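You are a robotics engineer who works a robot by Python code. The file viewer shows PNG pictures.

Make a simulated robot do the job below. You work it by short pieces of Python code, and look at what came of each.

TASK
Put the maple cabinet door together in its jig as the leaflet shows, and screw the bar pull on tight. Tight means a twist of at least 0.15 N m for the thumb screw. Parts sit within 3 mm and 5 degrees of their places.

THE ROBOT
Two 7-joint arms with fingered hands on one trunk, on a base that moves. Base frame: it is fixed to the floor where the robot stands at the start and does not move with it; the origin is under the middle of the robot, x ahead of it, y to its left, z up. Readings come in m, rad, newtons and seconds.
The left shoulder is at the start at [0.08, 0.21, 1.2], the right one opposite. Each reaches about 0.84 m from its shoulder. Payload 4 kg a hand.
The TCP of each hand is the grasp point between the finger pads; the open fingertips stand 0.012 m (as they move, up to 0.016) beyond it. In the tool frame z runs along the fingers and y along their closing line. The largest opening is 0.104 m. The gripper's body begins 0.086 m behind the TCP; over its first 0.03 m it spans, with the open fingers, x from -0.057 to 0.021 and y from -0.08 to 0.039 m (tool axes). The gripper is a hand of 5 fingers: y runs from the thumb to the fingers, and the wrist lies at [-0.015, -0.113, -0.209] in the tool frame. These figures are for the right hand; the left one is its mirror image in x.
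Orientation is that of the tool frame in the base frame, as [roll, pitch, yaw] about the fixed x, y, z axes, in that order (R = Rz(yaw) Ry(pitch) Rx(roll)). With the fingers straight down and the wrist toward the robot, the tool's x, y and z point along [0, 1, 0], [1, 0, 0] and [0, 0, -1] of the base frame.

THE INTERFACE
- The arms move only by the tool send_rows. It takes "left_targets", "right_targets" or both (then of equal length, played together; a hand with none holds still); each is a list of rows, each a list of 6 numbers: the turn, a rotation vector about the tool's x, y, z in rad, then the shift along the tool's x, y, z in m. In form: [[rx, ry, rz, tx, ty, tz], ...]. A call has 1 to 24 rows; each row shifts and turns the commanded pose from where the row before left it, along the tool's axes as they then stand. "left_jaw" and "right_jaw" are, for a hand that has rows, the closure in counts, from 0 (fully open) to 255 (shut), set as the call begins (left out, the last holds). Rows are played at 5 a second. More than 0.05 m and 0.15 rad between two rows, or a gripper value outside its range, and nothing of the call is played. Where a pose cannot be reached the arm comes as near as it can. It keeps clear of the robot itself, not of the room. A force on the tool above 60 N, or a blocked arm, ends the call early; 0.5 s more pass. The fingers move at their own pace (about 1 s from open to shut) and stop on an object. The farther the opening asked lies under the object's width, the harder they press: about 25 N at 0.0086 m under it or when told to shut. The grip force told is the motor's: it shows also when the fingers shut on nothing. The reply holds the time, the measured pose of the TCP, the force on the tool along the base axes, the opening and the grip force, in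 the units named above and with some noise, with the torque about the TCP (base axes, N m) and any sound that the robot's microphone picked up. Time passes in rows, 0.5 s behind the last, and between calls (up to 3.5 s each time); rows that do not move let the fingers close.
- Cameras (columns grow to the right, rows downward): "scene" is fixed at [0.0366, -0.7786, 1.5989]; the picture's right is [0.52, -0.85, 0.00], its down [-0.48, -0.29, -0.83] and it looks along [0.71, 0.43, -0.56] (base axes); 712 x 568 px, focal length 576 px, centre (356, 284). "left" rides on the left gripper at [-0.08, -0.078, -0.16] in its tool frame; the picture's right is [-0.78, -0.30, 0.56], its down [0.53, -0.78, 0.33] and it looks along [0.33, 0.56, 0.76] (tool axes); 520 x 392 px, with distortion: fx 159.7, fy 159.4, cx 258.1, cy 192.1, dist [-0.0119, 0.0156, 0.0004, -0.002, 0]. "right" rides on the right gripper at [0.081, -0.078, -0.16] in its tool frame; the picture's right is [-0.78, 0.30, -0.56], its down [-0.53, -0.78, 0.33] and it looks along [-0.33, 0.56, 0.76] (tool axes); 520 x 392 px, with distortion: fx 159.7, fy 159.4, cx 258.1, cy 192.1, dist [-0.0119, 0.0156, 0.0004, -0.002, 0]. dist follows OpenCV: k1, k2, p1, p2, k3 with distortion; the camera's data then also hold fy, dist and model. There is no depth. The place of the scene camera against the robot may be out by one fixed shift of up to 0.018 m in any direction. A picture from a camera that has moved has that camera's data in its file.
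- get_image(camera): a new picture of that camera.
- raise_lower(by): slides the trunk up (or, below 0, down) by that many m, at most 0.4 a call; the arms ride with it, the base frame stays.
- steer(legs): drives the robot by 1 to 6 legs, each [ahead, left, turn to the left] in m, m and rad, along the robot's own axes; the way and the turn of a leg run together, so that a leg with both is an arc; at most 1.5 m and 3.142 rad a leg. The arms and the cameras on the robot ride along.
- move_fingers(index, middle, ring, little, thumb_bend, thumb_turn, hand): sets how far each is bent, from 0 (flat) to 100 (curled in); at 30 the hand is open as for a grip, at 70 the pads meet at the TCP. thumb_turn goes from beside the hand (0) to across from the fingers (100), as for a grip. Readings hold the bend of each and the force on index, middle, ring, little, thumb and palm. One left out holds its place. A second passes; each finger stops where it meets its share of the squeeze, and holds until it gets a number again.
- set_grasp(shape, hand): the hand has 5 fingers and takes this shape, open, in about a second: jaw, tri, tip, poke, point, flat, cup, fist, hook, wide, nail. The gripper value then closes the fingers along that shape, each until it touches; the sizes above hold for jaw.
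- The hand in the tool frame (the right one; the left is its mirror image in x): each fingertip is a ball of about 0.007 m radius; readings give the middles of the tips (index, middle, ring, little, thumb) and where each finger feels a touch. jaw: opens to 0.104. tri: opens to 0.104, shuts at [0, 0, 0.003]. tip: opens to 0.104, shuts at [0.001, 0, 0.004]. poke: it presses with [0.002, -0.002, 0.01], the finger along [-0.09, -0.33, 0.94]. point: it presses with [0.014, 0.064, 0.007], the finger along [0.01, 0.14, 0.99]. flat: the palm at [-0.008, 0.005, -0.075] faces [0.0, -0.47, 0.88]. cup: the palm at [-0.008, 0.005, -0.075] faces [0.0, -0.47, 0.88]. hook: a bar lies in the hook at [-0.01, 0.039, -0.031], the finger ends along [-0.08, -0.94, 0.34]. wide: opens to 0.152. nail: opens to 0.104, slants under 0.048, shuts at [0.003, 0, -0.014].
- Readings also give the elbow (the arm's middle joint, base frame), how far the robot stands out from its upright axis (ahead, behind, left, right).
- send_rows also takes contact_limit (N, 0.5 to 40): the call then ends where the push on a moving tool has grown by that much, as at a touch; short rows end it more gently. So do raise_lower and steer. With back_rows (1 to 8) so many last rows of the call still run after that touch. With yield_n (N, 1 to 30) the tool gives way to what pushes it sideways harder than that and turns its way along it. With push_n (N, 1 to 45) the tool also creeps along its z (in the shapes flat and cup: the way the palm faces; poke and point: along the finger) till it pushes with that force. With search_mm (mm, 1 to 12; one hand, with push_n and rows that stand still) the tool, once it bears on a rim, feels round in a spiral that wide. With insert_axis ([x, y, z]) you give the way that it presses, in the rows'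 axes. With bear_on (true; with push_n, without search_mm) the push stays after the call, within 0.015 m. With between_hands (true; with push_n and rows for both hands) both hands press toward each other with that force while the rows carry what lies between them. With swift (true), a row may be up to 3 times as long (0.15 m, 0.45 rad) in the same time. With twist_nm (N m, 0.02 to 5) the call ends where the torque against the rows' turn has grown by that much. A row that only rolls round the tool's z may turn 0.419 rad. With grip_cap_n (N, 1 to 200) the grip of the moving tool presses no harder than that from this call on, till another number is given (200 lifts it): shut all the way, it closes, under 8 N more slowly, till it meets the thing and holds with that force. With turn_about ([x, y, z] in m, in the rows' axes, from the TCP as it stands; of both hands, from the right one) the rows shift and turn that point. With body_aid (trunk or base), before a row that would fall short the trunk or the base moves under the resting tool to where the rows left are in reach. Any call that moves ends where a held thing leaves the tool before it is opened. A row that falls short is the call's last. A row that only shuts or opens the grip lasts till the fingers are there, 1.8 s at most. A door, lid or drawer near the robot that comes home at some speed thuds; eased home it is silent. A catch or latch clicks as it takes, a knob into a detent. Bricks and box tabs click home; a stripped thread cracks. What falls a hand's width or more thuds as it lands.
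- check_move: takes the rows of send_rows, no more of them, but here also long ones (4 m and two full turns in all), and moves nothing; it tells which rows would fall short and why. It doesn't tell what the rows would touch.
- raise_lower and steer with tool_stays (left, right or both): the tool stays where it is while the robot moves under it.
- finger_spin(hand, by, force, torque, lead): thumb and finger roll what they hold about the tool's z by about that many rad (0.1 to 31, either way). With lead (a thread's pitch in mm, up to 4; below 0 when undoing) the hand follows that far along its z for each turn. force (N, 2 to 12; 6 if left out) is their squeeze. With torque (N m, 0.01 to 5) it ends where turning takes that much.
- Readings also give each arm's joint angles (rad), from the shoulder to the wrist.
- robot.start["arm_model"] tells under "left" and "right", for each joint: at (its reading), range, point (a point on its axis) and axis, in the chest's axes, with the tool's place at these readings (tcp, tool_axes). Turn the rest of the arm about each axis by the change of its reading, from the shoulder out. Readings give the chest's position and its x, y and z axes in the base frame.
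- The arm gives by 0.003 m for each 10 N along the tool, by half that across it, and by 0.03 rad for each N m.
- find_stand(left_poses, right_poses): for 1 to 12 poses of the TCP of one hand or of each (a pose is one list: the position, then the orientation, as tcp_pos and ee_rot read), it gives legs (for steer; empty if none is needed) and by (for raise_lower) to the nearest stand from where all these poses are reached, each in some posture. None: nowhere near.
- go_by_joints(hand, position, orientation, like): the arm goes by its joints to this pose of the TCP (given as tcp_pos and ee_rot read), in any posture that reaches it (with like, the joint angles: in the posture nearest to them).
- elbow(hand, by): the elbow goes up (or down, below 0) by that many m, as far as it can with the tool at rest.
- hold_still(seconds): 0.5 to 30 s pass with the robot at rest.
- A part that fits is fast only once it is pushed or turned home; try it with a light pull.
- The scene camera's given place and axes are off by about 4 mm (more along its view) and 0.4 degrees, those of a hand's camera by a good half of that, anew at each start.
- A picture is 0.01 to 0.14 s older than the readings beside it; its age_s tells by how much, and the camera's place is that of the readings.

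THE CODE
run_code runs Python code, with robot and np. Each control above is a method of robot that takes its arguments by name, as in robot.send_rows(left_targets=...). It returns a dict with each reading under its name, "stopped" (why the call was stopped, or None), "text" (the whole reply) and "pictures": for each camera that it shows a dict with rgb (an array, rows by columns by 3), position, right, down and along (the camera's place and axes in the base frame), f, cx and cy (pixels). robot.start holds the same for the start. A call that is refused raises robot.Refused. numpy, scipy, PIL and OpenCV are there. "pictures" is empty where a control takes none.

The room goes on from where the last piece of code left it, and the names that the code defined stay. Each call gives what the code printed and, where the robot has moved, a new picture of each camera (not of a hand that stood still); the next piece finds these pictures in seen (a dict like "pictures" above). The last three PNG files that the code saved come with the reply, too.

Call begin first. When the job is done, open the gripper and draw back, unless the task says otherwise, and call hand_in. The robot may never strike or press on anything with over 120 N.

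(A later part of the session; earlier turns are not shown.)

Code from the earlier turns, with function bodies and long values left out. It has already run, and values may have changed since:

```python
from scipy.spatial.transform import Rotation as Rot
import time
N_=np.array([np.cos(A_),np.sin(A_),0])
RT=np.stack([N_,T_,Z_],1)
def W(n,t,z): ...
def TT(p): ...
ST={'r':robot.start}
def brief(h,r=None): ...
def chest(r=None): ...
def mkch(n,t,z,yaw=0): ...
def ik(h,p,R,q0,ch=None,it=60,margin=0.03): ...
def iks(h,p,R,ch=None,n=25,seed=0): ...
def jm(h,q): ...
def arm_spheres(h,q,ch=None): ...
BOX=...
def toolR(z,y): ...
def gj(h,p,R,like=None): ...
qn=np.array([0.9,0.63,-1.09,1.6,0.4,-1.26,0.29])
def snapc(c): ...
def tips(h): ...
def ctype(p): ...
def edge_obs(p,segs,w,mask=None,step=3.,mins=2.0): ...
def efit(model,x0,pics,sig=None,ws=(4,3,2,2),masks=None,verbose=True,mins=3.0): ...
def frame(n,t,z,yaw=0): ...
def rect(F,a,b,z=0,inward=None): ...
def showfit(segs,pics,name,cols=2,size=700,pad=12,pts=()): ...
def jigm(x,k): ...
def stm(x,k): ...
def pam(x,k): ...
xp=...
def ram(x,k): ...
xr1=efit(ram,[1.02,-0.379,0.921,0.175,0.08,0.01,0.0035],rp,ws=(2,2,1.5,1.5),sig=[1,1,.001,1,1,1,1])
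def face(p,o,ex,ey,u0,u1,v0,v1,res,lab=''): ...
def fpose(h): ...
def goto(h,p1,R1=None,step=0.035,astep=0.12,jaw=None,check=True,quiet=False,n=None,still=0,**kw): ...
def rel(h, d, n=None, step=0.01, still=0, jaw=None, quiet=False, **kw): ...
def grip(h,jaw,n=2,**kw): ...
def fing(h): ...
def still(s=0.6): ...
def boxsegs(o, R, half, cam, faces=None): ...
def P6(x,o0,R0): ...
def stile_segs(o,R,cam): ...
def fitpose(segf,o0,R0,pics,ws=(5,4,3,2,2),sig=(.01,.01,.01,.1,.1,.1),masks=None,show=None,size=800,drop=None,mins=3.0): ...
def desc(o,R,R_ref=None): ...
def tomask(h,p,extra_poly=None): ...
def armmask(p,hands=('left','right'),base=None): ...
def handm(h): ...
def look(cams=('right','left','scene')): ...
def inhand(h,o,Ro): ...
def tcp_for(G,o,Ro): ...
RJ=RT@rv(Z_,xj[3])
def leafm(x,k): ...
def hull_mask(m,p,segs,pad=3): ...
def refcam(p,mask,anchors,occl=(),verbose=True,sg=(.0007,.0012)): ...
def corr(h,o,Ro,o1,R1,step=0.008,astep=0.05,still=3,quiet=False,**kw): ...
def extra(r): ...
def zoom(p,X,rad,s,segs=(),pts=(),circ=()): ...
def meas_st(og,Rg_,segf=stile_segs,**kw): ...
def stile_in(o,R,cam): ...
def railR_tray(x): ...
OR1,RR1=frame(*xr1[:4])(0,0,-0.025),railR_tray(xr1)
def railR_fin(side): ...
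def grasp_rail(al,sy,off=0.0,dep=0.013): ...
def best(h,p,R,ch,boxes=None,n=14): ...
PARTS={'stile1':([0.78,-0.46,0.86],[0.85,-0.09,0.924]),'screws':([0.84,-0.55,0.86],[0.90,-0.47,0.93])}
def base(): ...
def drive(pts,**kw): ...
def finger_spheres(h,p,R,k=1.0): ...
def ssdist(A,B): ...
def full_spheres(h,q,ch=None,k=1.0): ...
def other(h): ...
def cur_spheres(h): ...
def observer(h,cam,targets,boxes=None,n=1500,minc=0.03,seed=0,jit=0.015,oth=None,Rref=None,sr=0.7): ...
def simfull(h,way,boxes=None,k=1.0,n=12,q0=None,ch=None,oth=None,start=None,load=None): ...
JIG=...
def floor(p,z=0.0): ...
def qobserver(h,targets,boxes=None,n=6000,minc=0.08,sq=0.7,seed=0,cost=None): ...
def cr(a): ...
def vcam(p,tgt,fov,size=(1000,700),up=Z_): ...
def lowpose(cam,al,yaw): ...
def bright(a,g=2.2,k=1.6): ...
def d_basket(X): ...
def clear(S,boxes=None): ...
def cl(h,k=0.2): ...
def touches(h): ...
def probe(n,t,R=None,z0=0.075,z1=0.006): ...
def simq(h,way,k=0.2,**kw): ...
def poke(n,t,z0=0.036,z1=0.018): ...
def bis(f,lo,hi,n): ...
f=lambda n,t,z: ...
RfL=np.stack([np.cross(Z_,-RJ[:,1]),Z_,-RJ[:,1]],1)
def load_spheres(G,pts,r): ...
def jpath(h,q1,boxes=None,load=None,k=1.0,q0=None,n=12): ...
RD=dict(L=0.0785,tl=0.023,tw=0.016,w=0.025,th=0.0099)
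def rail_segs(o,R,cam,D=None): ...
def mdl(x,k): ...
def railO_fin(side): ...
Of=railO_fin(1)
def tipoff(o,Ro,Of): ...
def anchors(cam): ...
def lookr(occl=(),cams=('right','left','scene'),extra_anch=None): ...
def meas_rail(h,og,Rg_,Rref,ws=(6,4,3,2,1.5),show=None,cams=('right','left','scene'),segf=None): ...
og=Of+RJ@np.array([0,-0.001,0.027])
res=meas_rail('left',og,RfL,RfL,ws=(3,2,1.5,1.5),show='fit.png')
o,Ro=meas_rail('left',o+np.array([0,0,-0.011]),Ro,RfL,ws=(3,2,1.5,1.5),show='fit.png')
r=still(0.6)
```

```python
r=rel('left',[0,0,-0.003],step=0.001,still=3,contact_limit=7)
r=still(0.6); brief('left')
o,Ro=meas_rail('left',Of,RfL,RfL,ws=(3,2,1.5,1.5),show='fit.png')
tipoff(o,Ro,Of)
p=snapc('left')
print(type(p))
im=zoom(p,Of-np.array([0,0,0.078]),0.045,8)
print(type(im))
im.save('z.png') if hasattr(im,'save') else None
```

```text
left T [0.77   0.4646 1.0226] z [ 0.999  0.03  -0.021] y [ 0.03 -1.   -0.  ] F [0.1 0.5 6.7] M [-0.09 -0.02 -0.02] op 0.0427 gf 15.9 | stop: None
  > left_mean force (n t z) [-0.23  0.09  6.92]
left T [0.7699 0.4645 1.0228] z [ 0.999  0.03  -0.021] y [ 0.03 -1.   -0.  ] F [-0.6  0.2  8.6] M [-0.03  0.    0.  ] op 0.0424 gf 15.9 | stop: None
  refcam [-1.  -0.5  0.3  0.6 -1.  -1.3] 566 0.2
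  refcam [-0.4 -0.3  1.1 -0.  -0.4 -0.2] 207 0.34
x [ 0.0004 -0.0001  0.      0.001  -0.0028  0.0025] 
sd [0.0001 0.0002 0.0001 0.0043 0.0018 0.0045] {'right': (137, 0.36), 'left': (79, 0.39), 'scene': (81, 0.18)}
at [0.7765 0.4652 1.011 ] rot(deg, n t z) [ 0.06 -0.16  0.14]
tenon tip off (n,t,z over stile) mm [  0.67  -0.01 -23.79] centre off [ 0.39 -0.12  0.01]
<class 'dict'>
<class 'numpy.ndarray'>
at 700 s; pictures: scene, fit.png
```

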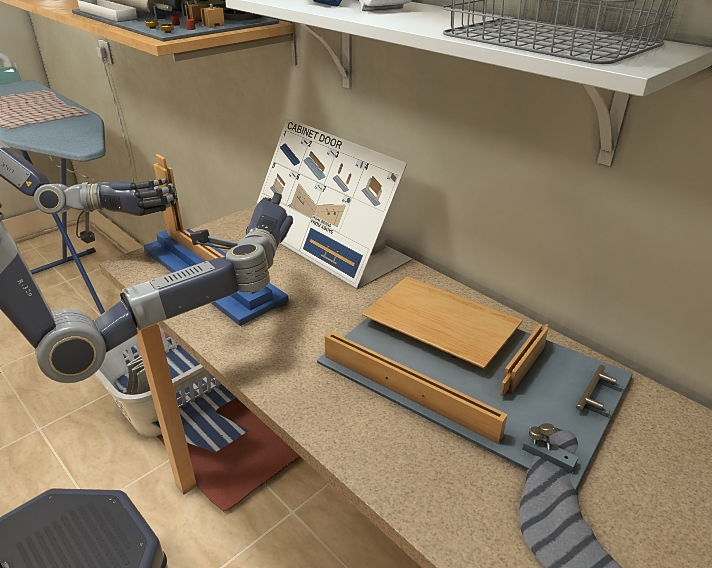

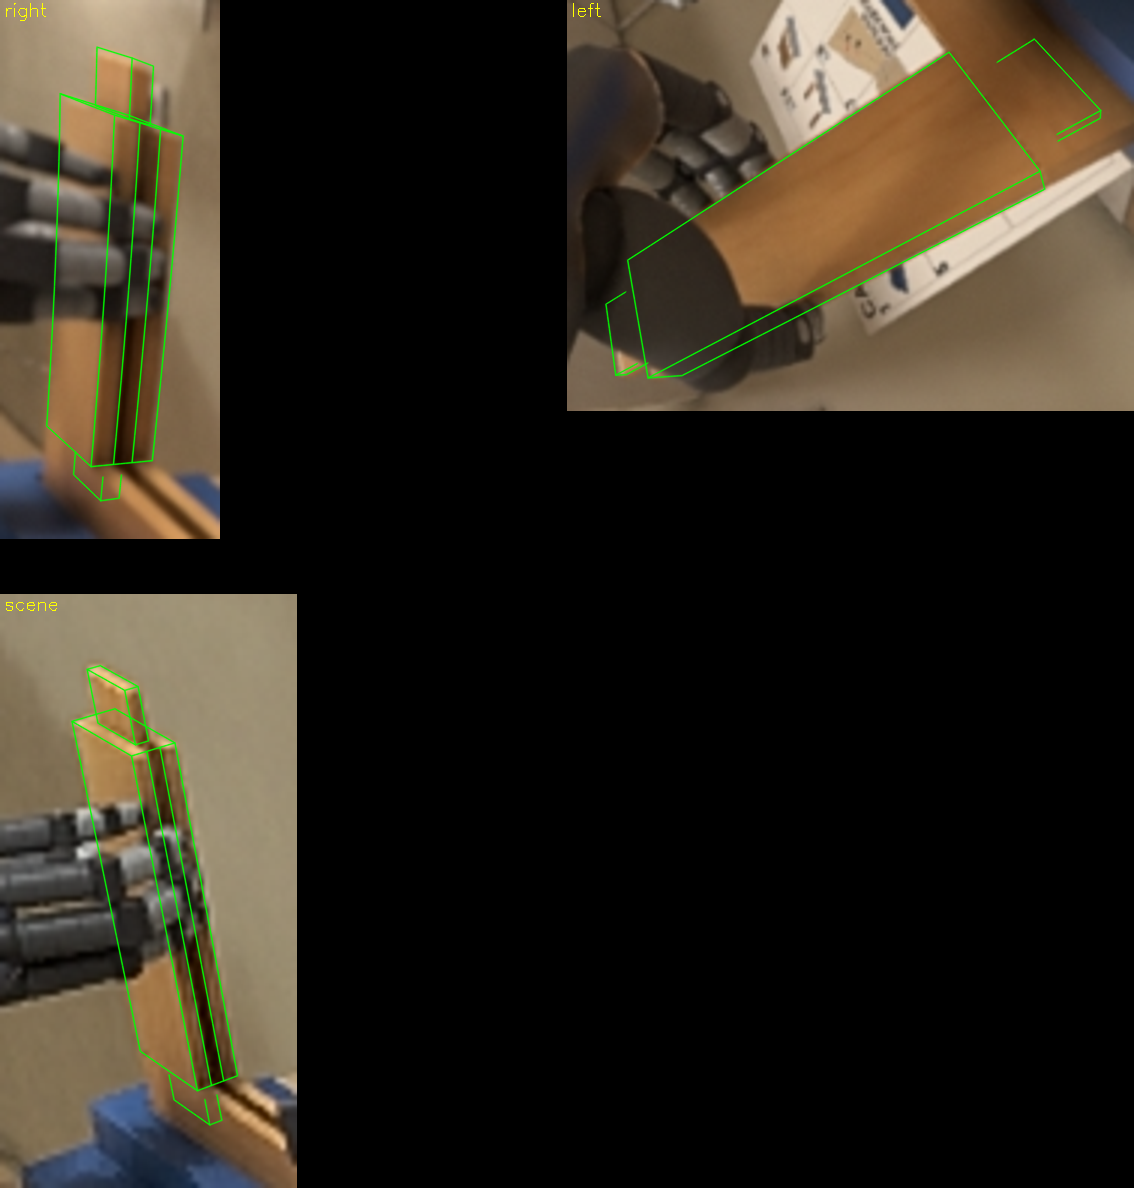

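```python
rel('left',[0,0,0.002],step=0.001,still=2)
grip('left',40,n=6); brief('left'); touches('left')
rel('left',[-0.03,0,0.0],step=0.01,contact_limit=4)
rel('left',[-0.06,0,0.03],step=0.02)
o,Ro=meas_rail('left',Of,RfL,RfL,ws=(3,2,1.5,1.5),show='fit.png')
tipoff(o,Ro,Of)
```

```text
left T [0.7707 0.4639 1.0222] z [ 0.999  0.031 -0.023] y [ 0.031 -1.    -0.003] F [-0.   0.4  5.2] M [-0.02 -0.04 -0.01] op 0.0427 gf 15.8 | stop: None
  > left_mean force (n t z) [-0.78  1.02  6.18]
left T [0.7715 0.4625 1.0233] z [ 0.999  0.029 -0.024] y [ 0.029 -1.    -0.001] F [-0.1  0.4 -1.5] M [-0.01  0.03  0.  ] op 0.0877 gf 0.1 | stop: None
  fingers [0.0, 0.1, 0.0, 0.0, 0.0, 0.1] bend [36.0, 37.0, 36.0, 38.0, 36.0, 98.0] tips [[-6.3, 50.5, 3.6], [11.0, 49.9, 4.3], [28.2, 51.2, 0.4], [42.4, 50.1, -15.0], [0.2, -51.9, 3.3]]
left T [0.7715 0.4625 1.0233] z [ 0.999  0.029 -0.024] y [ 0.029 -1.    -0.001] F [-0.1  0.4 -1.5] M [-0.01  0.03  0.  ] op 0.0877 gf 0.1 | stop: None
left T [0.7409 0.4646 1.0202] z [ 0.999  0.027 -0.024] y [ 0.027 -1.    -0.001] F [-0.3 -0.1  0. ] M [-0.04 -0.    0.04] op 0.0877 gf 0.0 | stop: None
left T [0.6812 0.4647 1.0498] z [ 0.999  0.029 -0.024] y [ 0.029 -1.    -0.001] F [ 0.4 -0.5  0.5] M [-0.02  0.   -0.02] op 0.0877 gf 0.1 | stop: None
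  refcam [ 0.2 -0.2  0.2  0.6  0.9 -0.7] 561 0.21
  refcam [-1.   1.5  1.5 -0.4 -0.6  0.9] 226 0.19
x [ 0.0003  0.0002 -0.0011  0.0007 -0.0032  0.0052] 
sd [0.0001 0.0002 0.0003 0.0038 0.0017 0.0031] {'right': (203, 0.3), 'left': (76, 0.41), 'scene': (119, 0.24)}
at [0.7764 0.4655 1.0099] rot(deg, n t z) [ 0.04 -0.18  0.3 ]
tenon tip off (n,t,z over stile) mm [  0.65   0.28 -24.88] centre off [ 0.33  0.21 -1.08]
at 707 s; pictures: scene, left, fit.png
```

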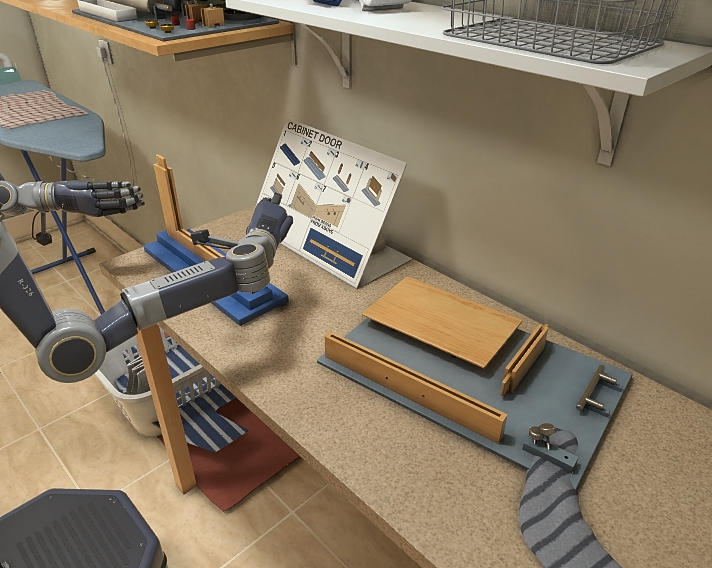

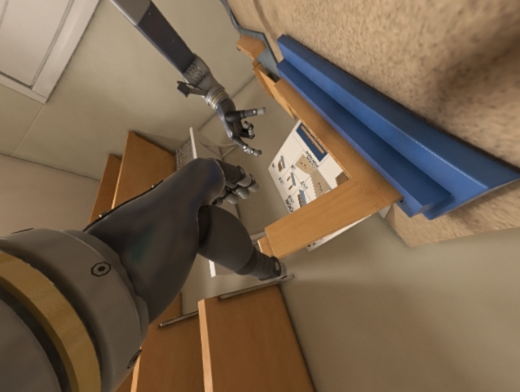

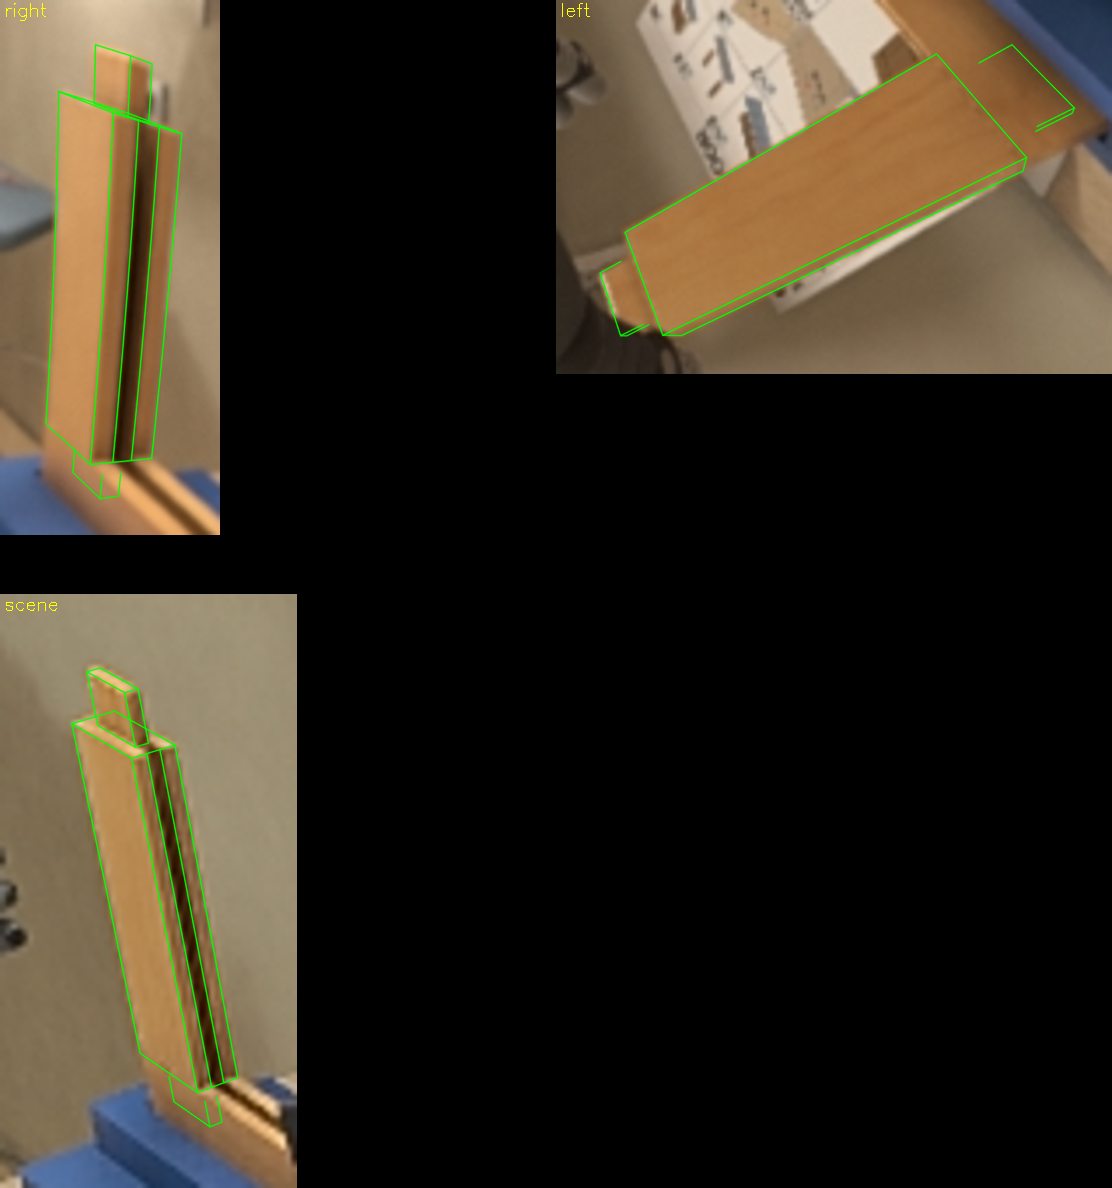

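```python
print(BOX); print(JIG); print(PARTS)
print(TT(OR1), RT.T@RR1)
for sy in (1,-1):
    g=grasp_rail(0.5,sy); print(sy,g)
    p,R=tcp_for(g,OR1,RR1); print(' pick',TT(p),(RT.T@R).T)
print(railR_fin(-1)); 
print(RT.T@railR_fin(-1) if np.ndim(railR_fin(-1))==2 else [RT.T@x for x in railR_fin(-1)])
print(jm('left',np.zeros(7)))
print(base(), fpose('right'))
import dis
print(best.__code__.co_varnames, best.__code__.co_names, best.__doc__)
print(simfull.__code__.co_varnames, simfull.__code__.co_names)
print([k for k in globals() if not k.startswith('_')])
```

```text
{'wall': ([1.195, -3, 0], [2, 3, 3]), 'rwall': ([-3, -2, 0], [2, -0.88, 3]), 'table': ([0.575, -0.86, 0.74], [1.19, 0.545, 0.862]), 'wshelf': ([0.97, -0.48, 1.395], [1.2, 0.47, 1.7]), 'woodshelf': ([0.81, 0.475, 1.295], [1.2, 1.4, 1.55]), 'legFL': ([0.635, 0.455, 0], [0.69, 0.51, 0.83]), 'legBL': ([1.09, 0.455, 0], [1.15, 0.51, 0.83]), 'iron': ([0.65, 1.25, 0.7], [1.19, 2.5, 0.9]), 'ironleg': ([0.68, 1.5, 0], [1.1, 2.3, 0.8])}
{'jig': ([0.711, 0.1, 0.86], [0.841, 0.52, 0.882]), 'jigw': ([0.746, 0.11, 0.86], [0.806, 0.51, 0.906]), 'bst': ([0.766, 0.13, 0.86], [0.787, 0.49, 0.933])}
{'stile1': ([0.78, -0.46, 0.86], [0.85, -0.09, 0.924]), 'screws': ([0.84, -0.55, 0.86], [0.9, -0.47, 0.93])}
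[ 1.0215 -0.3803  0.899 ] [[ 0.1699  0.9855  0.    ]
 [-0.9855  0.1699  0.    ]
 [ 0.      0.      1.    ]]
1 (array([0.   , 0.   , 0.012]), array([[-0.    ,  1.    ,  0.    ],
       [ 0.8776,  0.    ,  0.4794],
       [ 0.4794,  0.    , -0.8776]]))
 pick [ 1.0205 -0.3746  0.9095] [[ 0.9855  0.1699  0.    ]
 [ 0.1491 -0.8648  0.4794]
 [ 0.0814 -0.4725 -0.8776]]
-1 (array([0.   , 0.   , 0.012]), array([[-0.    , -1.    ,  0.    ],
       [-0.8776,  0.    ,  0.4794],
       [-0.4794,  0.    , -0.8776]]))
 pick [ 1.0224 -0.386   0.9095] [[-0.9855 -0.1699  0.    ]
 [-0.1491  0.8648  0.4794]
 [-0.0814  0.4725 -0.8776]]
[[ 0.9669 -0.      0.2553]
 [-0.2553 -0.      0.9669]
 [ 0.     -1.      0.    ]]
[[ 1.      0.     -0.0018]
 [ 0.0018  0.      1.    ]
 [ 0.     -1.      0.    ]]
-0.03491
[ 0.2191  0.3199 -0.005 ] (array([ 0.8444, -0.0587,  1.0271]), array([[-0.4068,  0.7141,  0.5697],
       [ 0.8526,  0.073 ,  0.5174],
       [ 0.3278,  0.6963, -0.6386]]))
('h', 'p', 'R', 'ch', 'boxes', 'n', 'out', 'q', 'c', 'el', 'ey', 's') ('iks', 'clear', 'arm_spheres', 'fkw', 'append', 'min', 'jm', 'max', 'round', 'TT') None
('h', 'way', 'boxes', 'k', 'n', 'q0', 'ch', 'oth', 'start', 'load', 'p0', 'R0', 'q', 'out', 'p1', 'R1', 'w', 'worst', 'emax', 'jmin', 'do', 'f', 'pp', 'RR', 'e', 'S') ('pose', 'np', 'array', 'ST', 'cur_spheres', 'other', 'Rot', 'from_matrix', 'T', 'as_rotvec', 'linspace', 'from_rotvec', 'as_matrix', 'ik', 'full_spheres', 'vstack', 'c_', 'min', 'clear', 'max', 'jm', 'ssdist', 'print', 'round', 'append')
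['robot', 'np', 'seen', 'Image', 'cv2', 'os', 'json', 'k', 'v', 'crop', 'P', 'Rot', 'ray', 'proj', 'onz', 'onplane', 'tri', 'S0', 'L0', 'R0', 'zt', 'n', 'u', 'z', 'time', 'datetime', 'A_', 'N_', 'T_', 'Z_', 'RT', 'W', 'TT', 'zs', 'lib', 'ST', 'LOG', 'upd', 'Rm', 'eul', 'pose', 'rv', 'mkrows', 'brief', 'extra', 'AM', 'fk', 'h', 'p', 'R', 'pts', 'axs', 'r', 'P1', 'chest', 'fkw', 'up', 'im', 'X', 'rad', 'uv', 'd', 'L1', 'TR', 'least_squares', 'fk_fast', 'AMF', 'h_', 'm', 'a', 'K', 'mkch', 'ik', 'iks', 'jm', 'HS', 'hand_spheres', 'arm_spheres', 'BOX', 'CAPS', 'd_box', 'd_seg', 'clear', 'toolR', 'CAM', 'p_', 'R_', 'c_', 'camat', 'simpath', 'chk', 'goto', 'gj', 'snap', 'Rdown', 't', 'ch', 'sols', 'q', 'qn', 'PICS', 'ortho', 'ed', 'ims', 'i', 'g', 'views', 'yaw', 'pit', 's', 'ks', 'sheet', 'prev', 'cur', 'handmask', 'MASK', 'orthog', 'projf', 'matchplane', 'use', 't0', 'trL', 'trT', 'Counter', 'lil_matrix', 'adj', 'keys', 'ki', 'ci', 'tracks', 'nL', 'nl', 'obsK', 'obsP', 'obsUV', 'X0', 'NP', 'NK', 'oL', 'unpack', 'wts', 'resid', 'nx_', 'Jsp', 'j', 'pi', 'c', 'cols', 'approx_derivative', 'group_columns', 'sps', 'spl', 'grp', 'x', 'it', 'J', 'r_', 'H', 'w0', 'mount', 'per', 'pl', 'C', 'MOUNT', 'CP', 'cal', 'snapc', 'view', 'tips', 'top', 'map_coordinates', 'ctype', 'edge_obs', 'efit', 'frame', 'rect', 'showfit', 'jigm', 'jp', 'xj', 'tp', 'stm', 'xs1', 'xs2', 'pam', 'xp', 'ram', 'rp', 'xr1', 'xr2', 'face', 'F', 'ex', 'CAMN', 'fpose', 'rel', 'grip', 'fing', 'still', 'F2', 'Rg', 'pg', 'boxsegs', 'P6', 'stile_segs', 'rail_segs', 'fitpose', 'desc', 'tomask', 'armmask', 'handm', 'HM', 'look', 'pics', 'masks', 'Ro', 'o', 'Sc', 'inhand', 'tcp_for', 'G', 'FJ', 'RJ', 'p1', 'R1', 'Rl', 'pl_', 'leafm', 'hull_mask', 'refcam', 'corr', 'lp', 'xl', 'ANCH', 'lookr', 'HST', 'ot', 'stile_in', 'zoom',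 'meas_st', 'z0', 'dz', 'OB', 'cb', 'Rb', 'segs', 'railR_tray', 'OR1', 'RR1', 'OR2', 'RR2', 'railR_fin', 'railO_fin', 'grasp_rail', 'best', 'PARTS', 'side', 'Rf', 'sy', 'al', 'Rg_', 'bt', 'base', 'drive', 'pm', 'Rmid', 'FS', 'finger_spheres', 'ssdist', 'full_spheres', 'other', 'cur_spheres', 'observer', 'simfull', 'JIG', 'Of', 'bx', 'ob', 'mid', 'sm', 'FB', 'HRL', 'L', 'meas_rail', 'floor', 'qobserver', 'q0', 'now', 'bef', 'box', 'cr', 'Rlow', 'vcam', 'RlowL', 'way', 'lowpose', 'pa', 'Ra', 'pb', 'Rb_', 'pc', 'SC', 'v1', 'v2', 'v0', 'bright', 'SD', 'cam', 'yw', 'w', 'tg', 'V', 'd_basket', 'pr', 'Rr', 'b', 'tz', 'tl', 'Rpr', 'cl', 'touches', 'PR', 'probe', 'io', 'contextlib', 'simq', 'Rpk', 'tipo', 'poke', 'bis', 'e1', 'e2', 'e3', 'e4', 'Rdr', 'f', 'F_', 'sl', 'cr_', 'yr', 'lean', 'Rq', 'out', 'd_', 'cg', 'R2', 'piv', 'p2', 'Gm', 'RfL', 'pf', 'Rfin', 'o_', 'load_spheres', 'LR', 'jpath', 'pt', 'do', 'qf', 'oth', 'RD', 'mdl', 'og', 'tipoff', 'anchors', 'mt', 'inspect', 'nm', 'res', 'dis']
at 707 s; pictures: none, as the robot has not moved
```

```python
JIG['lrail']=([0.766,0.44,0.93],[0.787,0.49,1.114])
PARTS['panel']=([0.89,-0.35,0.87],[1.11,-0.04,0.901])
print(best('left',*tcp_for(grasp_rail(0.5,1),OR1,RR1),mkch(0.44,-0.38,1.3),{**BOX,**PARTS}))
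def g_rail(al,be,sy,off=0.0,dep=0.013):
    # part frame: x thick, y length, z groove ; tool approaches from +z side
    z=np.array([0,0,-1.]); y=np.array([sy,0,0.])
    Rt=toolR(z,y)
    Rt=Rt@Rot.from_rotvec([0,be,0]).as_matrix()@Rot.from_rotvec([al,0,0]).as_matrix()
    pt=np.array([0,off,RD['w']-dep])
    return (-Rt.T@pt,Rt.T)
print(g_rail(0,0,1)); print(grasp_rail(0,1))
print(ST.keys() if hasattr(ST,'keys') else ST)
print(chest() if callable(chest) else chest)
```

```text
(array([ 0.3813,  0.9825, -1.415 ,  0.7011, -0.795 ,  0.9564,  1.4352]), 0.67, (0.045, 'panel'), array([ 0.74, -0.06,  1.13]))
(array([0.    , 0.    , 0.0122]), array([[ 0.2571,  0.9664,  0.    ],
       [ 0.9664, -0.2571,  0.    ],
       [ 0.    ,  0.    , -1.    ]]))
(array([0.   , 0.   , 0.012]), array([[-0.,  1.,  0.],
       [ 1.,  0.,  0.],
       [ 0.,  0., -1.]]))
dict_keys(['r', 'pics'])
(array([0.294 , 0.2528, 1.3231]), array([[ 0.9651,  0.262 ,  0.0022],
       [-0.262 ,  0.9651, -0.0003],
       [-0.0022, -0.0003,  1.    ]]))
at 707 s; pictures: none, as the robot has not moved
```

```python
def Rzy(z,y):
    z=np.array(z,float); z/=np.linalg.norm(z); y=np.array(y,float); y-=z*(y@z); y/=np.linalg.norm(y)
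    return np.c_[np.cross(y,z),y,z]
def g_rail(al,be,sy,off=0.0,dep=0.013):
    Rt=Rzy([0,0,-1],[sy,0,0])@Rot.from_rotvec([0,be,0]).as_matrix()@Rot.from_rotvec([al,0,0]).as_matrix()
    pt=np.array([0,off,RD['w']-dep])
    return (-Rt.T@pt,Rt.T)
RfR=railR_fin(-1); OfR=railO_fin(-1); RfR2=RfR@np.diag([-1,-1,1])
def bestbase(h,p,R,boxes,ns,ts,zs_,yaws=(0,),n=6):
    out=[]
    for bn in ns:
      for bt_ in ts:
        for bz in zs_:
          for yw in yaws:
            b=best(h,p,R,mkch(bn,bt_,bz,yw),boxes,n=n)
            if b is not None: out.append((round(min(b[1],b[2][0]*15),2),bn,bt_,bz,yw,b[1],b[2]))
    out.sort(key=lambda a:-a[0]); return out
t0=time.time()
for h in ('left','right'):
  for sy in (1,-1):
    for be in (-0.5,0,0.5):
        g=g_rail(0,be,sy)
        p,R=tcp_for(g,OR1,RR1)
        a=bestbase(h,p,R,{**BOX,**PARTS},[0.44],[-0.5,-0.35,-0.2] if h=='left' else [-0.45,-0.3,-0.1],[1.3])
        s=f'{h} sy{sy} be{be} pick z{np.round(RT.T@R[:,2],2)} {a[:1]}'
        print(s)
        for Rf_ in (RfR,RfR2):
            p,R=tcp_for(g,OfR,Rf_)
            if (RT.T@R[:,1])[0]<0: continue
            a=bestbase(h,p,R,{**BOX,**JIG},[0.2,0.32],[0.1,0.3] if h=='left' else [0.3,0.5],[1.3])
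            print('     place z',np.round(RT.T@R[:,2],2),a[:1])
print(time.time()-t0)
```

```text
left sy1 be-0.5 pick z[-0.47 -0.08 -0.88] []
     place z [ 0.   -0.88  0.48] [(-0.3, 0.2, 0.1, 1.3, 0, 0.2, (-0.02, 'table'))]
left sy1 be0 pick z[ 0.  0. -1.] [(0.8, 0.44, -0.5, 1.3, 0, 0.8, (0.069, 'panel'))]
     place z [ 0. -1.  0.] [(0.09, 0.32, 0.3, 1.3, 0, 0.09, (0.019, 'bst'))]
left sy1 be0.5 pick z[ 0.47  0.08 -0.88] [(0.67, 0.44, -0.5, 1.3, 0, 0.67, (0.067, 'panel'))]
     place z [ 0.   -0.88 -0.48] [(0.89, 0.2, 0.1, 1.3, 0, 0.94, (0.059, 'bst'))]
left sy-1 be-0.5 pick z[ 0.47  0.08 -0.88] [(0.12, 0.44, -0.35, 1.3, 0, 0.12, (0.042, 'panel'))]
     place z [ 0.   -0.88  0.48] [(-0.3, 0.2, 0.1, 1.3, 0, 0.2, (-0.02, 'table'))]
left sy-1 be0 pick z[ 0.  0. -1.] [(0.4, 0.44, -0.5, 1.3, 0, 0.4, (0.046, 'wall'))]
     place z [ 0. -1.  0.] [(0.09, 0.32, 0.3, 1.3, 0, 0.09, (0.019, 'bst'))]
left sy-1 be0.5 pick z[-0.47 -0.08 -0.88] []
     place z [ 0.   -0.88 -0.48] [(0.89, 0.2, 0.1, 1.3, 0, 0.94, (0.059, 'bst'))]
right sy1 be-0.5 pick z[-0.47 -0.08 -0.88] []
     place z [ 0.   -0.88  0.48] [(-0.57, 0.2, 0.5, 1.3, 0, 0.49, (-0.038, 'table'))]
right sy1 be0 pick z[ 0.  0. -1.] [(0.5, 0.44, -0.3, 1.3, 0, 0.5, (0.071, 'panel'))]
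     place z [ 0. -1.  0.] [(0.32, 0.2, 0.5, 1.3, 0, 0.33, (0.021, 'jig'))]
right sy1 be0.5 pick z[ 0.47  0.08 -0.88] [(0.34, 0.44, -0.45, 1.3, 0, 0.34, (0.051, 'panel'))]
     place z [ 0.   -0.88 -0.48] [(0.36, 0.2, 0.5, 1.3, 0, 0.36, (0.084, 'lrail'))]
right sy-1 be-0.5 pick z[ 0.47  0.08 -0.88] [(0.76, 0.44, -0.45, 1.3, 0, 0.76, (0.057, 'panel'))]
     place z [ 0.   -0.88  0.48] [(-0.57, 0.2, 0.5, 1.3, 0, 0.49, (-0.038, 'table'))]
right sy-1 be0 pick z[ 0.  0. -1.] [(0.51, 0.44, -0.3, 1.3, 0, 0.51, (0.062, 'panel'))]
     place z [ 0. -1.  0.] [(0.32, 0.2, 0.5, 1.3, 0, 0.33, (0.021, 'jig'))]
right sy-1 be0.5 pick z[-0.47 -0.08 -0.88] []
     place z [ 0.   -0.88 -0.48] [(0.36, 0.2, 0.5, 1.3, 0, 0.36, (0.084, 'lrail'))]
10.96054196357727
at 707 s; pictures: none, as the robot has not moved
```

```python
GR=g_rail(0,0.5,1,dep=0.021)
pp,Rp=tcp_for(GR,OR1,RR1)
print(TT(pp),(RT.T@Rp).T)
a=bestbase('left',pp,Rp,{**BOX,**PARTS},[0.38,0.44],[-0.5,-0.45,-0.4],[1.25,1.32],yaws=(0,-0.25))
for x in a[:10]: print(x)
S=cur_spheres('right'); 
def ext(S):
    P_=np.array([TT(s[:3]) for s in S]); r=S[:,3:4]
    return np.round((P_-r).min(0),3),np.round((P_+r).max(0),3)
print('R',ext(S),'L',ext(cur_spheres('left')))
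print(ST['r'].keys())
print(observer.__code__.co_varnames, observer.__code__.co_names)
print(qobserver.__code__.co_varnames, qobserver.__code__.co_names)
print(qn('left'),qn('right'))
```

```text
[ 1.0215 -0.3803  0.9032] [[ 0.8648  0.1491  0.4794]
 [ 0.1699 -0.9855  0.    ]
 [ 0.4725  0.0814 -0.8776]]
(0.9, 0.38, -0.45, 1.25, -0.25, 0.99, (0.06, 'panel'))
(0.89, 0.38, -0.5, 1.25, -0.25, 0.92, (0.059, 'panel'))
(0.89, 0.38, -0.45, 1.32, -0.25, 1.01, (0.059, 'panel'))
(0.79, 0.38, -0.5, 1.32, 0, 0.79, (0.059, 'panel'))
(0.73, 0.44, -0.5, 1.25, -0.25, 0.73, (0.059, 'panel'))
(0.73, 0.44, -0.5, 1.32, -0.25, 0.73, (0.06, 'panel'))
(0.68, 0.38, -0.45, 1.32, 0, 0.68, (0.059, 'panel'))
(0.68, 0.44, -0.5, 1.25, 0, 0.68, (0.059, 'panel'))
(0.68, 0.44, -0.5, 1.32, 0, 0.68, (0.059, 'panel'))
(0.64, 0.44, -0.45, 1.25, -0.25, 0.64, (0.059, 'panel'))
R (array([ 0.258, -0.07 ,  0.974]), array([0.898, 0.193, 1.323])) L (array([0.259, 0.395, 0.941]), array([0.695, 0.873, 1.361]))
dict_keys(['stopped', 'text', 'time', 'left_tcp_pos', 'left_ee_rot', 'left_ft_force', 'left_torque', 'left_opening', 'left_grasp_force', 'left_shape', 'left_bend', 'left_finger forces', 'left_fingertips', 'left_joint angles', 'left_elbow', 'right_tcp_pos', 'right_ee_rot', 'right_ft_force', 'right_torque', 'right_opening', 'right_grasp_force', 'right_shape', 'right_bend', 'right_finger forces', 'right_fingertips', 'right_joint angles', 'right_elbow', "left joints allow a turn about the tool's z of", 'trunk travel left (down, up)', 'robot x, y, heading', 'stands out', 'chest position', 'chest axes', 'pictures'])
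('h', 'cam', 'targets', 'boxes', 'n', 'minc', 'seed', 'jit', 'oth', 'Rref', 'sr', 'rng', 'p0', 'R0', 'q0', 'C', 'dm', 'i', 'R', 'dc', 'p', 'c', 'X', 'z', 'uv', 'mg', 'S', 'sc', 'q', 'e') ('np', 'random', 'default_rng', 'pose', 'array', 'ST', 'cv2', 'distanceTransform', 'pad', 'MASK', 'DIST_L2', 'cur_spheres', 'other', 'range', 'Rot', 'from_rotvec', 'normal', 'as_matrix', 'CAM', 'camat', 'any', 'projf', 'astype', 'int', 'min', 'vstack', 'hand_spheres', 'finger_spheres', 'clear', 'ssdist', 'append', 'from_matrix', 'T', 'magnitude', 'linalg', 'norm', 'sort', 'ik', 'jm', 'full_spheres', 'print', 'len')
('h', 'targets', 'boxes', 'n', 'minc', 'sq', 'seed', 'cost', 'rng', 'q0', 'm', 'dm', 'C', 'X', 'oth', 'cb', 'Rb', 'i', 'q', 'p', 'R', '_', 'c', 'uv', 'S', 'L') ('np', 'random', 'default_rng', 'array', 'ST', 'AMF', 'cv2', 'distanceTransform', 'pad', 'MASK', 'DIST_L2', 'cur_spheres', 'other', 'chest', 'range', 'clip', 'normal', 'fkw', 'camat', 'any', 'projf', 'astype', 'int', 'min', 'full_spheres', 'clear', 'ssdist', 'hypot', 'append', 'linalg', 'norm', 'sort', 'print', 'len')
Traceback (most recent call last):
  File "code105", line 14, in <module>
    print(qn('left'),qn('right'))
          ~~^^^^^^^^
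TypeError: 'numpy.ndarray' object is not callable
at 707 s; pictures: none, as the robot has not moved
```

```python
def Q(h): return np.array(ST['r'][h+'_joint angles'])
print(Q('left'),Q('right'))
chP=mkch(0.38,-0.45,1.32)
qL=best('left',pp,Rp,chP,{**BOX,**PARTS})[0]; print(qL)
SL=np.vstack([full_spheres('left',qL,chP,0.5)])
rng=np.random.default_rng(0); out=[]
p0,R0_=fpose('right'); q0=Q('right')
ch0=chest()
for dn in (0,-0.08,-0.15):
  for dt in (0,0.04,0.08):
    for dz in (0.05,0.12):
        p=p0+W(dn,dt,dz)-W(0,0,0)
        q,e=ik('right',p,R0_,q0,ch0)[:2]
        S=full_spheres('right',q,chP,1.0)
        print(dn,dt,dz,np.round(e,4),round(jm('right',q),2),ext(S)[0],clear(S,{**BOX,**PARTS}),round(ssdist(S,SL),3))
```

```text
[ 1.243  1.23  -2.522  1.937 -1.583 -0.799  0.965] [ 0.634  0.443 -0.487  1.218  1.628 -0.929 -1.114]
[ 0.4141  1.2157 -1.8838  0.9622  1.8392 -0.3654 -1.2553]
0 0 0.05 0.0 1.07 [ 0.421 -0.838  0.983] (0.042, 'rwall') 0.192
0 0 0.12 0.0 1.05 [ 0.425 -0.838  0.997] (0.042, 'rwall') 0.226
0 0.04 0.05 0.0002 1.17 [ 0.421 -0.798  0.98 ] (0.082, 'rwall') 0.157
0 0.04 0.12 0.0 1.06 [ 0.425 -0.816  0.994] (0.064, 'rwall') 0.193
0 0.08 0.05 0.0 1.16 [ 0.421 -0.79   0.978] (0.09, 'rwall') 0.125
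0 0.08 0.12 0.0 1.03 [ 0.426 -0.807  0.992] (0.073, 'rwall') 0.161
-0.08 0 0.05 0.0 0.93 [ 0.408 -0.838  0.96 ] (0.042, 'rwall') 0.206
-0.08 0 0.12 0.0001 0.8 [ 0.413 -0.838  0.969] (0.042, 'rwall') 0.246
-0.08 0.04 0.05 0.0 0.88 [ 0.407 -0.798  0.958] (0.082, 'rwall') 0.173
-0.08 0.04 0.12 0.0001 0.75 [ 0.413 -0.798  0.966] (0.082, 'rwall') 0.213
-0.08 0.08 0.05 0.0 0.85 [ 0.406 -0.758  0.957] (0.091, 'screws') 0.141
-0.08 0.08 0.12 0.0002 0.72 [ 0.413 -0.778  0.965] (0.102, 'rwall') 0.176
-0.15 0 0.05 0.0 0.71 [ 0.376 -0.839  0.956] (0.041, 'rwall') 0.226
-0.15 0 0.12 0.0 0.57 [ 0.4   -0.839  0.956] (0.041, 'rwall') 0.251
-0.15 0.04 0.05 0.0 0.66 [ 0.363 -0.799  0.957] (0.081, 'rwall') 0.193
-0.15 0.04 0.12 0.0 0.52 [ 0.39  -0.799  0.955] (0.081, 'rwall') 0.213
-0.15 0.08 0.05 0.0 0.63 [ 0.351 -0.759  0.959] (0.097, 'screws') 0.157
-0.15 0.08 0.12 0.0 0.48 [ 0.382 -0.759  0.955] (0.121, 'rwall') 0.176
at 707 s; pictures: none, as the robot has not moved
```

```python
rel('right',[-0.04,0.05,0.09],step=0.03)
pf,Rf_=tcp_for(GR,OfR,RfR)
if (RT.T@Rf_[:,1])[0]<0: 
    RfRu=RfR2; pf,Rf_=tcp_for(GR,OfR,RfR2)
else: RfRu=RfR
print('place',TT(pf),(RT.T@Rf_).T, 'rail y',RT.T@RfRu[:,1])
def allsol(h,p,R,ch,boxes,n=30):
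    out=[]
    for q in iks(h,p,R,ch,n=n):
        q=q[0] if isinstance(q,tuple) else q
        c=clear(arm_spheres(h,q,ch),boxes); out.append((round(jm(h,q),2),c,np.round(q,2)))
    out.sort(key=lambda a:-a[0]); return out
for x in allsol('left',pp,Rp,chP,{**BOX,**PARTS})[:12]: print(x)
print()
for bn,bt_ in ((0.2,0.1),(0.25,0.15),(0.25,0.05),(0.2,0.2)):
  print(bn,bt_)
  for x in allsol('left',pf,Rf_,mkch(bn,bt_,1.32),{**BOX,**JIG})[:4]: print(x)
```

```text
right T [0.7903 0.2099 1.1181] z [ 0.417  0.645 -0.641] y [0.672 0.256 0.695] F [-0.1  0.4  0.1] M [0.   0.   0.02] op 0.102 gf 0.1 | stop: None
place [0.7767 0.1595 1.011 ] [[-0.0009  0.4794 -0.8776]
 [ 1.      0.0018  0.    ]
 [ 0.0016 -0.8776 -0.4794]] rail y [ 0.  0. -1.]
(0.93, (0.059, 'panel'), array([ 0.03,  0.64, -0.26,  0.96,  0.7 , -0.99, -1.56]))
(0.84, (0.06, 'panel'), array([-0.63,  0.95,  1.37,  0.96, -0.14, -1.14, -2.16]))
(0.68, (0.059, 'panel'), array([ 0.41,  1.22, -1.88,  0.96,  1.84, -0.37, -1.26]))
(0.65, (0.059, 'panel'), array([ 0.41,  1.23, -1.92,  0.96, -1.25,  0.35,  1.87]))
(0.56, (0.059, 'panel'), array([ 0.18,  0.68, -0.57,  0.96, -2.3 ,  0.92,  1.67]))
(0.37, (0.059, 'panel'), array([ 0.33,  1.37, -2.2 ,  0.96, -0.64,  0.22,  1.55]))
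(0.27, (0.059, 'panel'), array([ 0.3 ,  1.41, -2.3 ,  0.96, -0.3 ,  0.2 ,  1.31]))
(0.21, (0.059, 'panel'), array([-0.47,  1.44,  2.36,  0.96, -0.91, -0.88, -2.69]))
(0.2, (0.059, 'panel'), array([-0.47,  1.44,  2.37,  0.96,  2.22,  0.87,  0.45]))
(0.09, (0.06, 'panel'), array([ 0.22,  1.48, -2.48,  0.96, -2.74, -0.2 , -2.35]))
(0.09, (0.06, 'panel'), array([-0.42,  1.48,  2.48,  0.96, -1.  , -0.83, -2.74]))
(0.05, (0.059, 'panel'), array([-0.41,  1.49,  2.51,  0.96, -1.03, -0.81, -2.75]))

0.2 0.1
(0.64, (0.059, 'bst'), array([-0.6 ,  0.6 ,  1.13,  1.34,  0.62, -1.37, -0.18]))
(0.49, (0.059, 'bst'), array([-0.69,  1.  ,  1.71,  1.34,  0.14, -1.52, -0.56]))
(0.48, (0.059, 'bst'), array([-0.65,  1.15,  1.89,  1.34, -0.04, -1.53, -0.71]))
(0.48, (0.059, 'bst'), array([-0.64,  1.17,  1.91,  1.34, -0.07, -1.53, -0.74]))
0.25 0.15
(0.72, (0.059, 'bst'), array([-0.98,  0.49,  1.33,  1.54,  0.65, -1.28, -0.09]))
(0.63, (0.059, 'bst'), array([-1.03,  0.66,  1.54,  1.54,  0.51, -1.38, -0.24]))
(0.63, (0.059, 'bst'), array([ 0.86,  1.09, -1.94,  1.54,  1.02, -0.06,  1.3 ]))
(0.62, (0.059, 'bst'), array([ 0.86,  1.09, -1.94,  1.54, -2.12,  0.06, -1.84]))
0.25 0.05
(0.74, (0.059, 'bst'), array([ 1.12,  0.48, -1.22,  1.5 ,  1.41, -0.89,  0.18]))
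(0.68, (0.059, 'bst'), array([ 1.19,  0.87, -1.7 ,  1.5 ,  1.86, -0.5 ,  0.14]))
(0.52, (0.059, 'bst'), array([-0.56,  0.43,  1.13,  1.5 ,  0.77, -1.49, -0.15]))
(0.48, (0.059, 'bst'), array([ 1.04,  1.26, -2.09,  1.5 ,  0.13,  0.24,  2.27]))
0.2 0.2
(1.05, (0.059, 'bst'), array([-0.45,  0.42,  0.42,  1.32,  0.8 , -0.96,  0.17]))
(0.9, (0.059, 'bst'), array([-0.81,  0.56,  1.02,  1.32,  0.61, -1.1 , -0.03]))
(0.88, (0.059, 'bst'), array([-0.84,  0.6 ,  1.1 ,  1.32,  0.58, -1.13, -0.06]))
(0.83, (0.059, 'bst'), array([-0.91,  0.69,  1.28,  1.32,  0.49, -1.18, -0.16]))
at 708 s; pictures: scene, right
```

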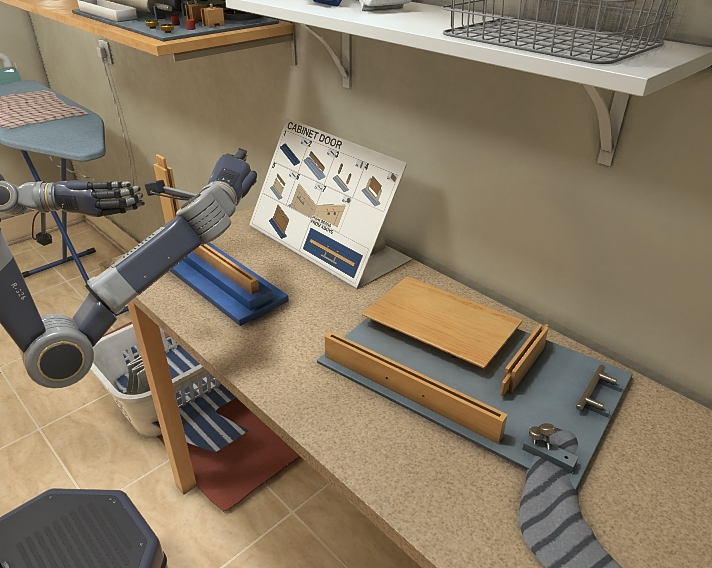

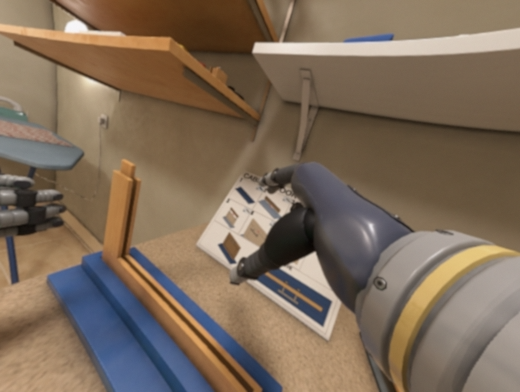

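```python
drive([(0.12,0.25),(0.10,-0.15)])
print(base(), chest()[0])
b=base(); 
dB=W(b[0],b[1],0)-W(0.38,-0.45,0)
ppre=pp+np.array([0,0,0.16])-0.05*N_
chN=chest()
q1,e=ik('left',ppre+dB,Rp,np.array([0.03,0.64,-0.26,0.96,0.7,-0.99,-1.56]),chN)[:2]
print(np.round(q1,2),e,TT(ppre+dB))
print(jpath('left',q1,{**BOX,**JIG,**PARTS}))
```

```text
base [ 0.1006 -0.1494  0.006 ] z 1.3242 None
   left [ 0.5618 -0.0005  1.0501] clear (0.189, 'table') elbow [0.26 0.33 1.24]
   right [ 0.6727 -0.2558  1.1191] clear (0.253, 'table') elbow [ 0.25 -0.43  1.04]
[ 0.1006 -0.1494  0.006 ] [ 0.0588 -0.1702  1.3242]
[ 0.07  0.68 -0.27  1.47  0.61 -1.44 -1.23] 0.0001599196466850031 [ 0.692  -0.0797  1.0632]
  jpath (0.138, 'stile1') other 0.088
(0.138, 0.08787624612413683)
at 712 s; pictures: scene, right, left
```

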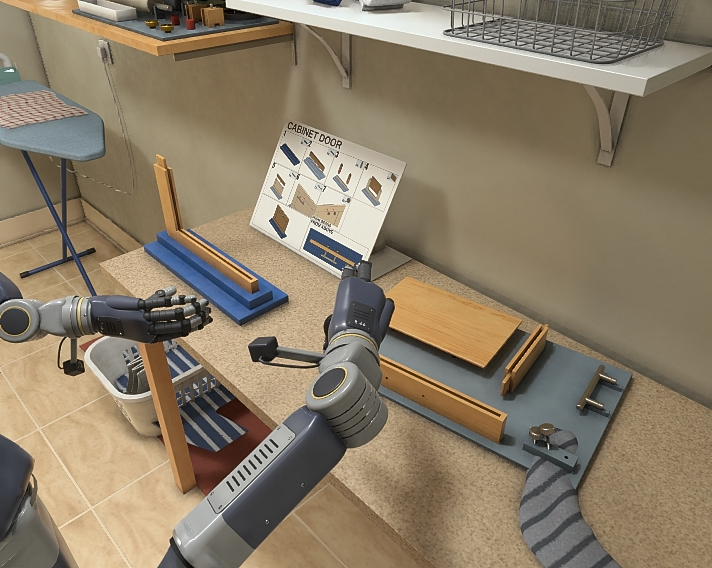

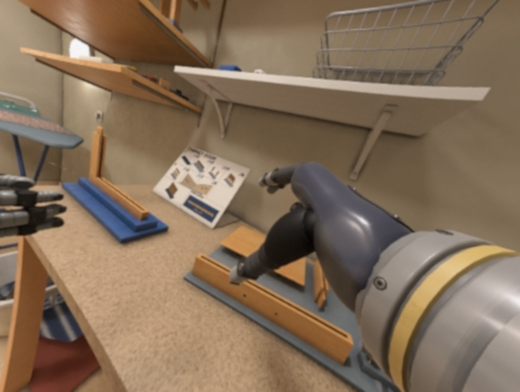

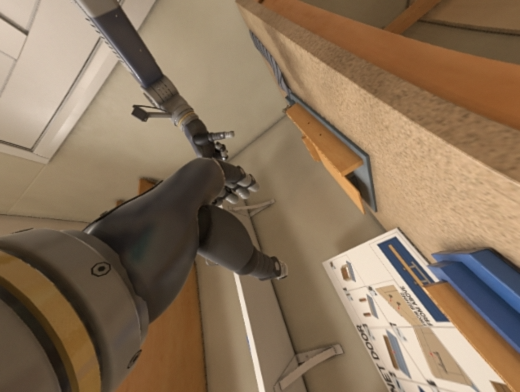

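```python
gj('left',ppre+dB,Rp,like=q1)
print(Q('left')); print(ext(cur_spheres('left')),ext(cur_spheres('right')), ssdist(cur_spheres('left'),cur_spheres('right')))
```

```text
left T [ 0.693  -0.0788  1.0638] z [ 0.47   0.083 -0.879] y [ 0.166 -0.986 -0.004] F [ 0.2 -0.   0.1] M [ 0.02  0.01 -0.03] op 0.0877 gf 0.1 | stop: None
[ 0.096  0.682 -0.291  1.484  0.625 -1.443 -1.232]
(array([ 0.157, -0.15 ,  1.013]), array([0.739, 0.146, 1.329])) (array([ 0.137, -0.49 ,  0.973]), array([ 0.738, -0.224,  1.322])) 0.0910745031407372
at 716 s; pictures: scene, right, left
```

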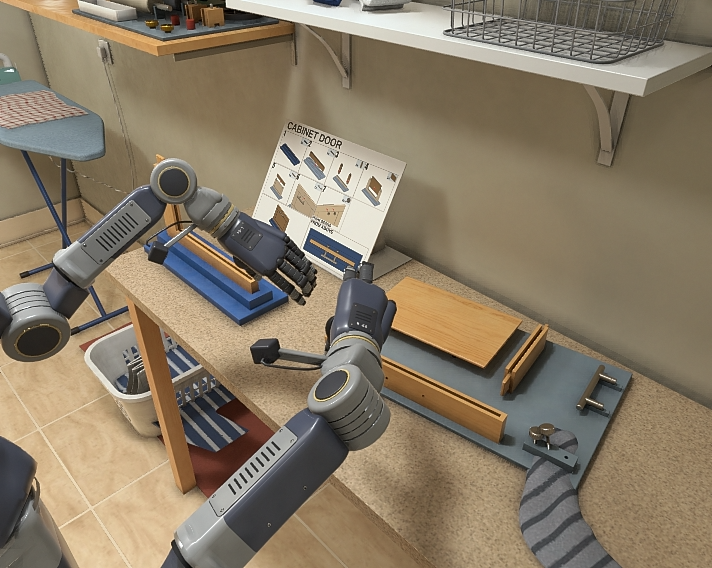

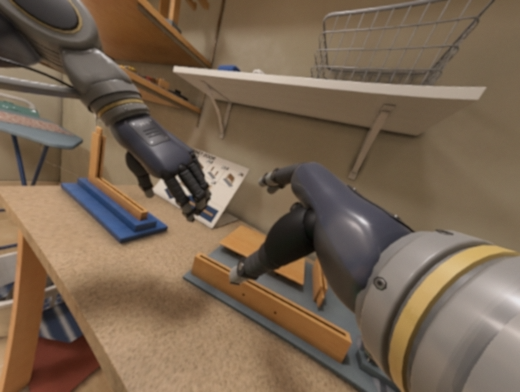

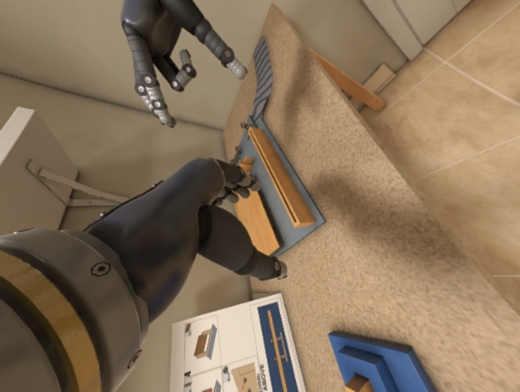

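```python
drive([(0.2,-0.45),(0.38,-0.45)])
print(xp, xr1)
ty=RR1[:,0]
print('panel centre rel rail (x thick,y len):',RR1.T@(W(1.0012,-0.1961,0.9)-OR1))
grip('left',160,n=5); tips('left')
print(np.round(np.array(ST['r']['left_fingertips'])*1000,1))
```

```text
base [ 0.3795 -0.4514 -0.008 ] z 1.3243 None
   left [ 0.9716 -0.3846  1.0633] clear (0.118, 'wshelf') elbow [ 0.63 -0.22  1.08]
   right [ 0.9495 -0.5625  1.118 ] clear (0.089, 'rwall') elbow [ 0.52 -0.72  1.04]
[ 1.0012 -0.1961  0.9004  0.1757  0.0872  0.1376] [ 1.0215 -0.3803  0.9242  0.1707  0.0789  0.0096  0.003 ]
panel centre rel rail (x thick,y len): [-0.185   0.0113  0.001 ]
left T [ 0.9713 -0.3845  1.0633] z [ 0.472  0.078 -0.878] y [ 0.159 -0.987 -0.002] F [ 0.2 -0.5  0. ] M [ 0.04  0.02 -0.03] op 0.0395 gf 0.1 | stop: None
  fingers [0.0, 0.0, 0.0, 0.0, 0.0, 0.0] bend [56.0, 55.0, 55.0, 55.0, 54.0, 100.0] tips [[-6.5, 26.2, 3.5], [11.4, 26.9, 4.4], [26.9, 27.4, -0.3], [42.6, 29.2, -11.4], [0.1, -27.0, 3.3]]
[[ -6.5  26.2   3.5]
 [ 11.4  26.9   4.4]
 [ 26.9  27.4  -0.3]
 [ 42.6  29.2 -11.4]
 [  0.1 -27.    3.3]]
at 722 s; pictures: scene, right, left
```

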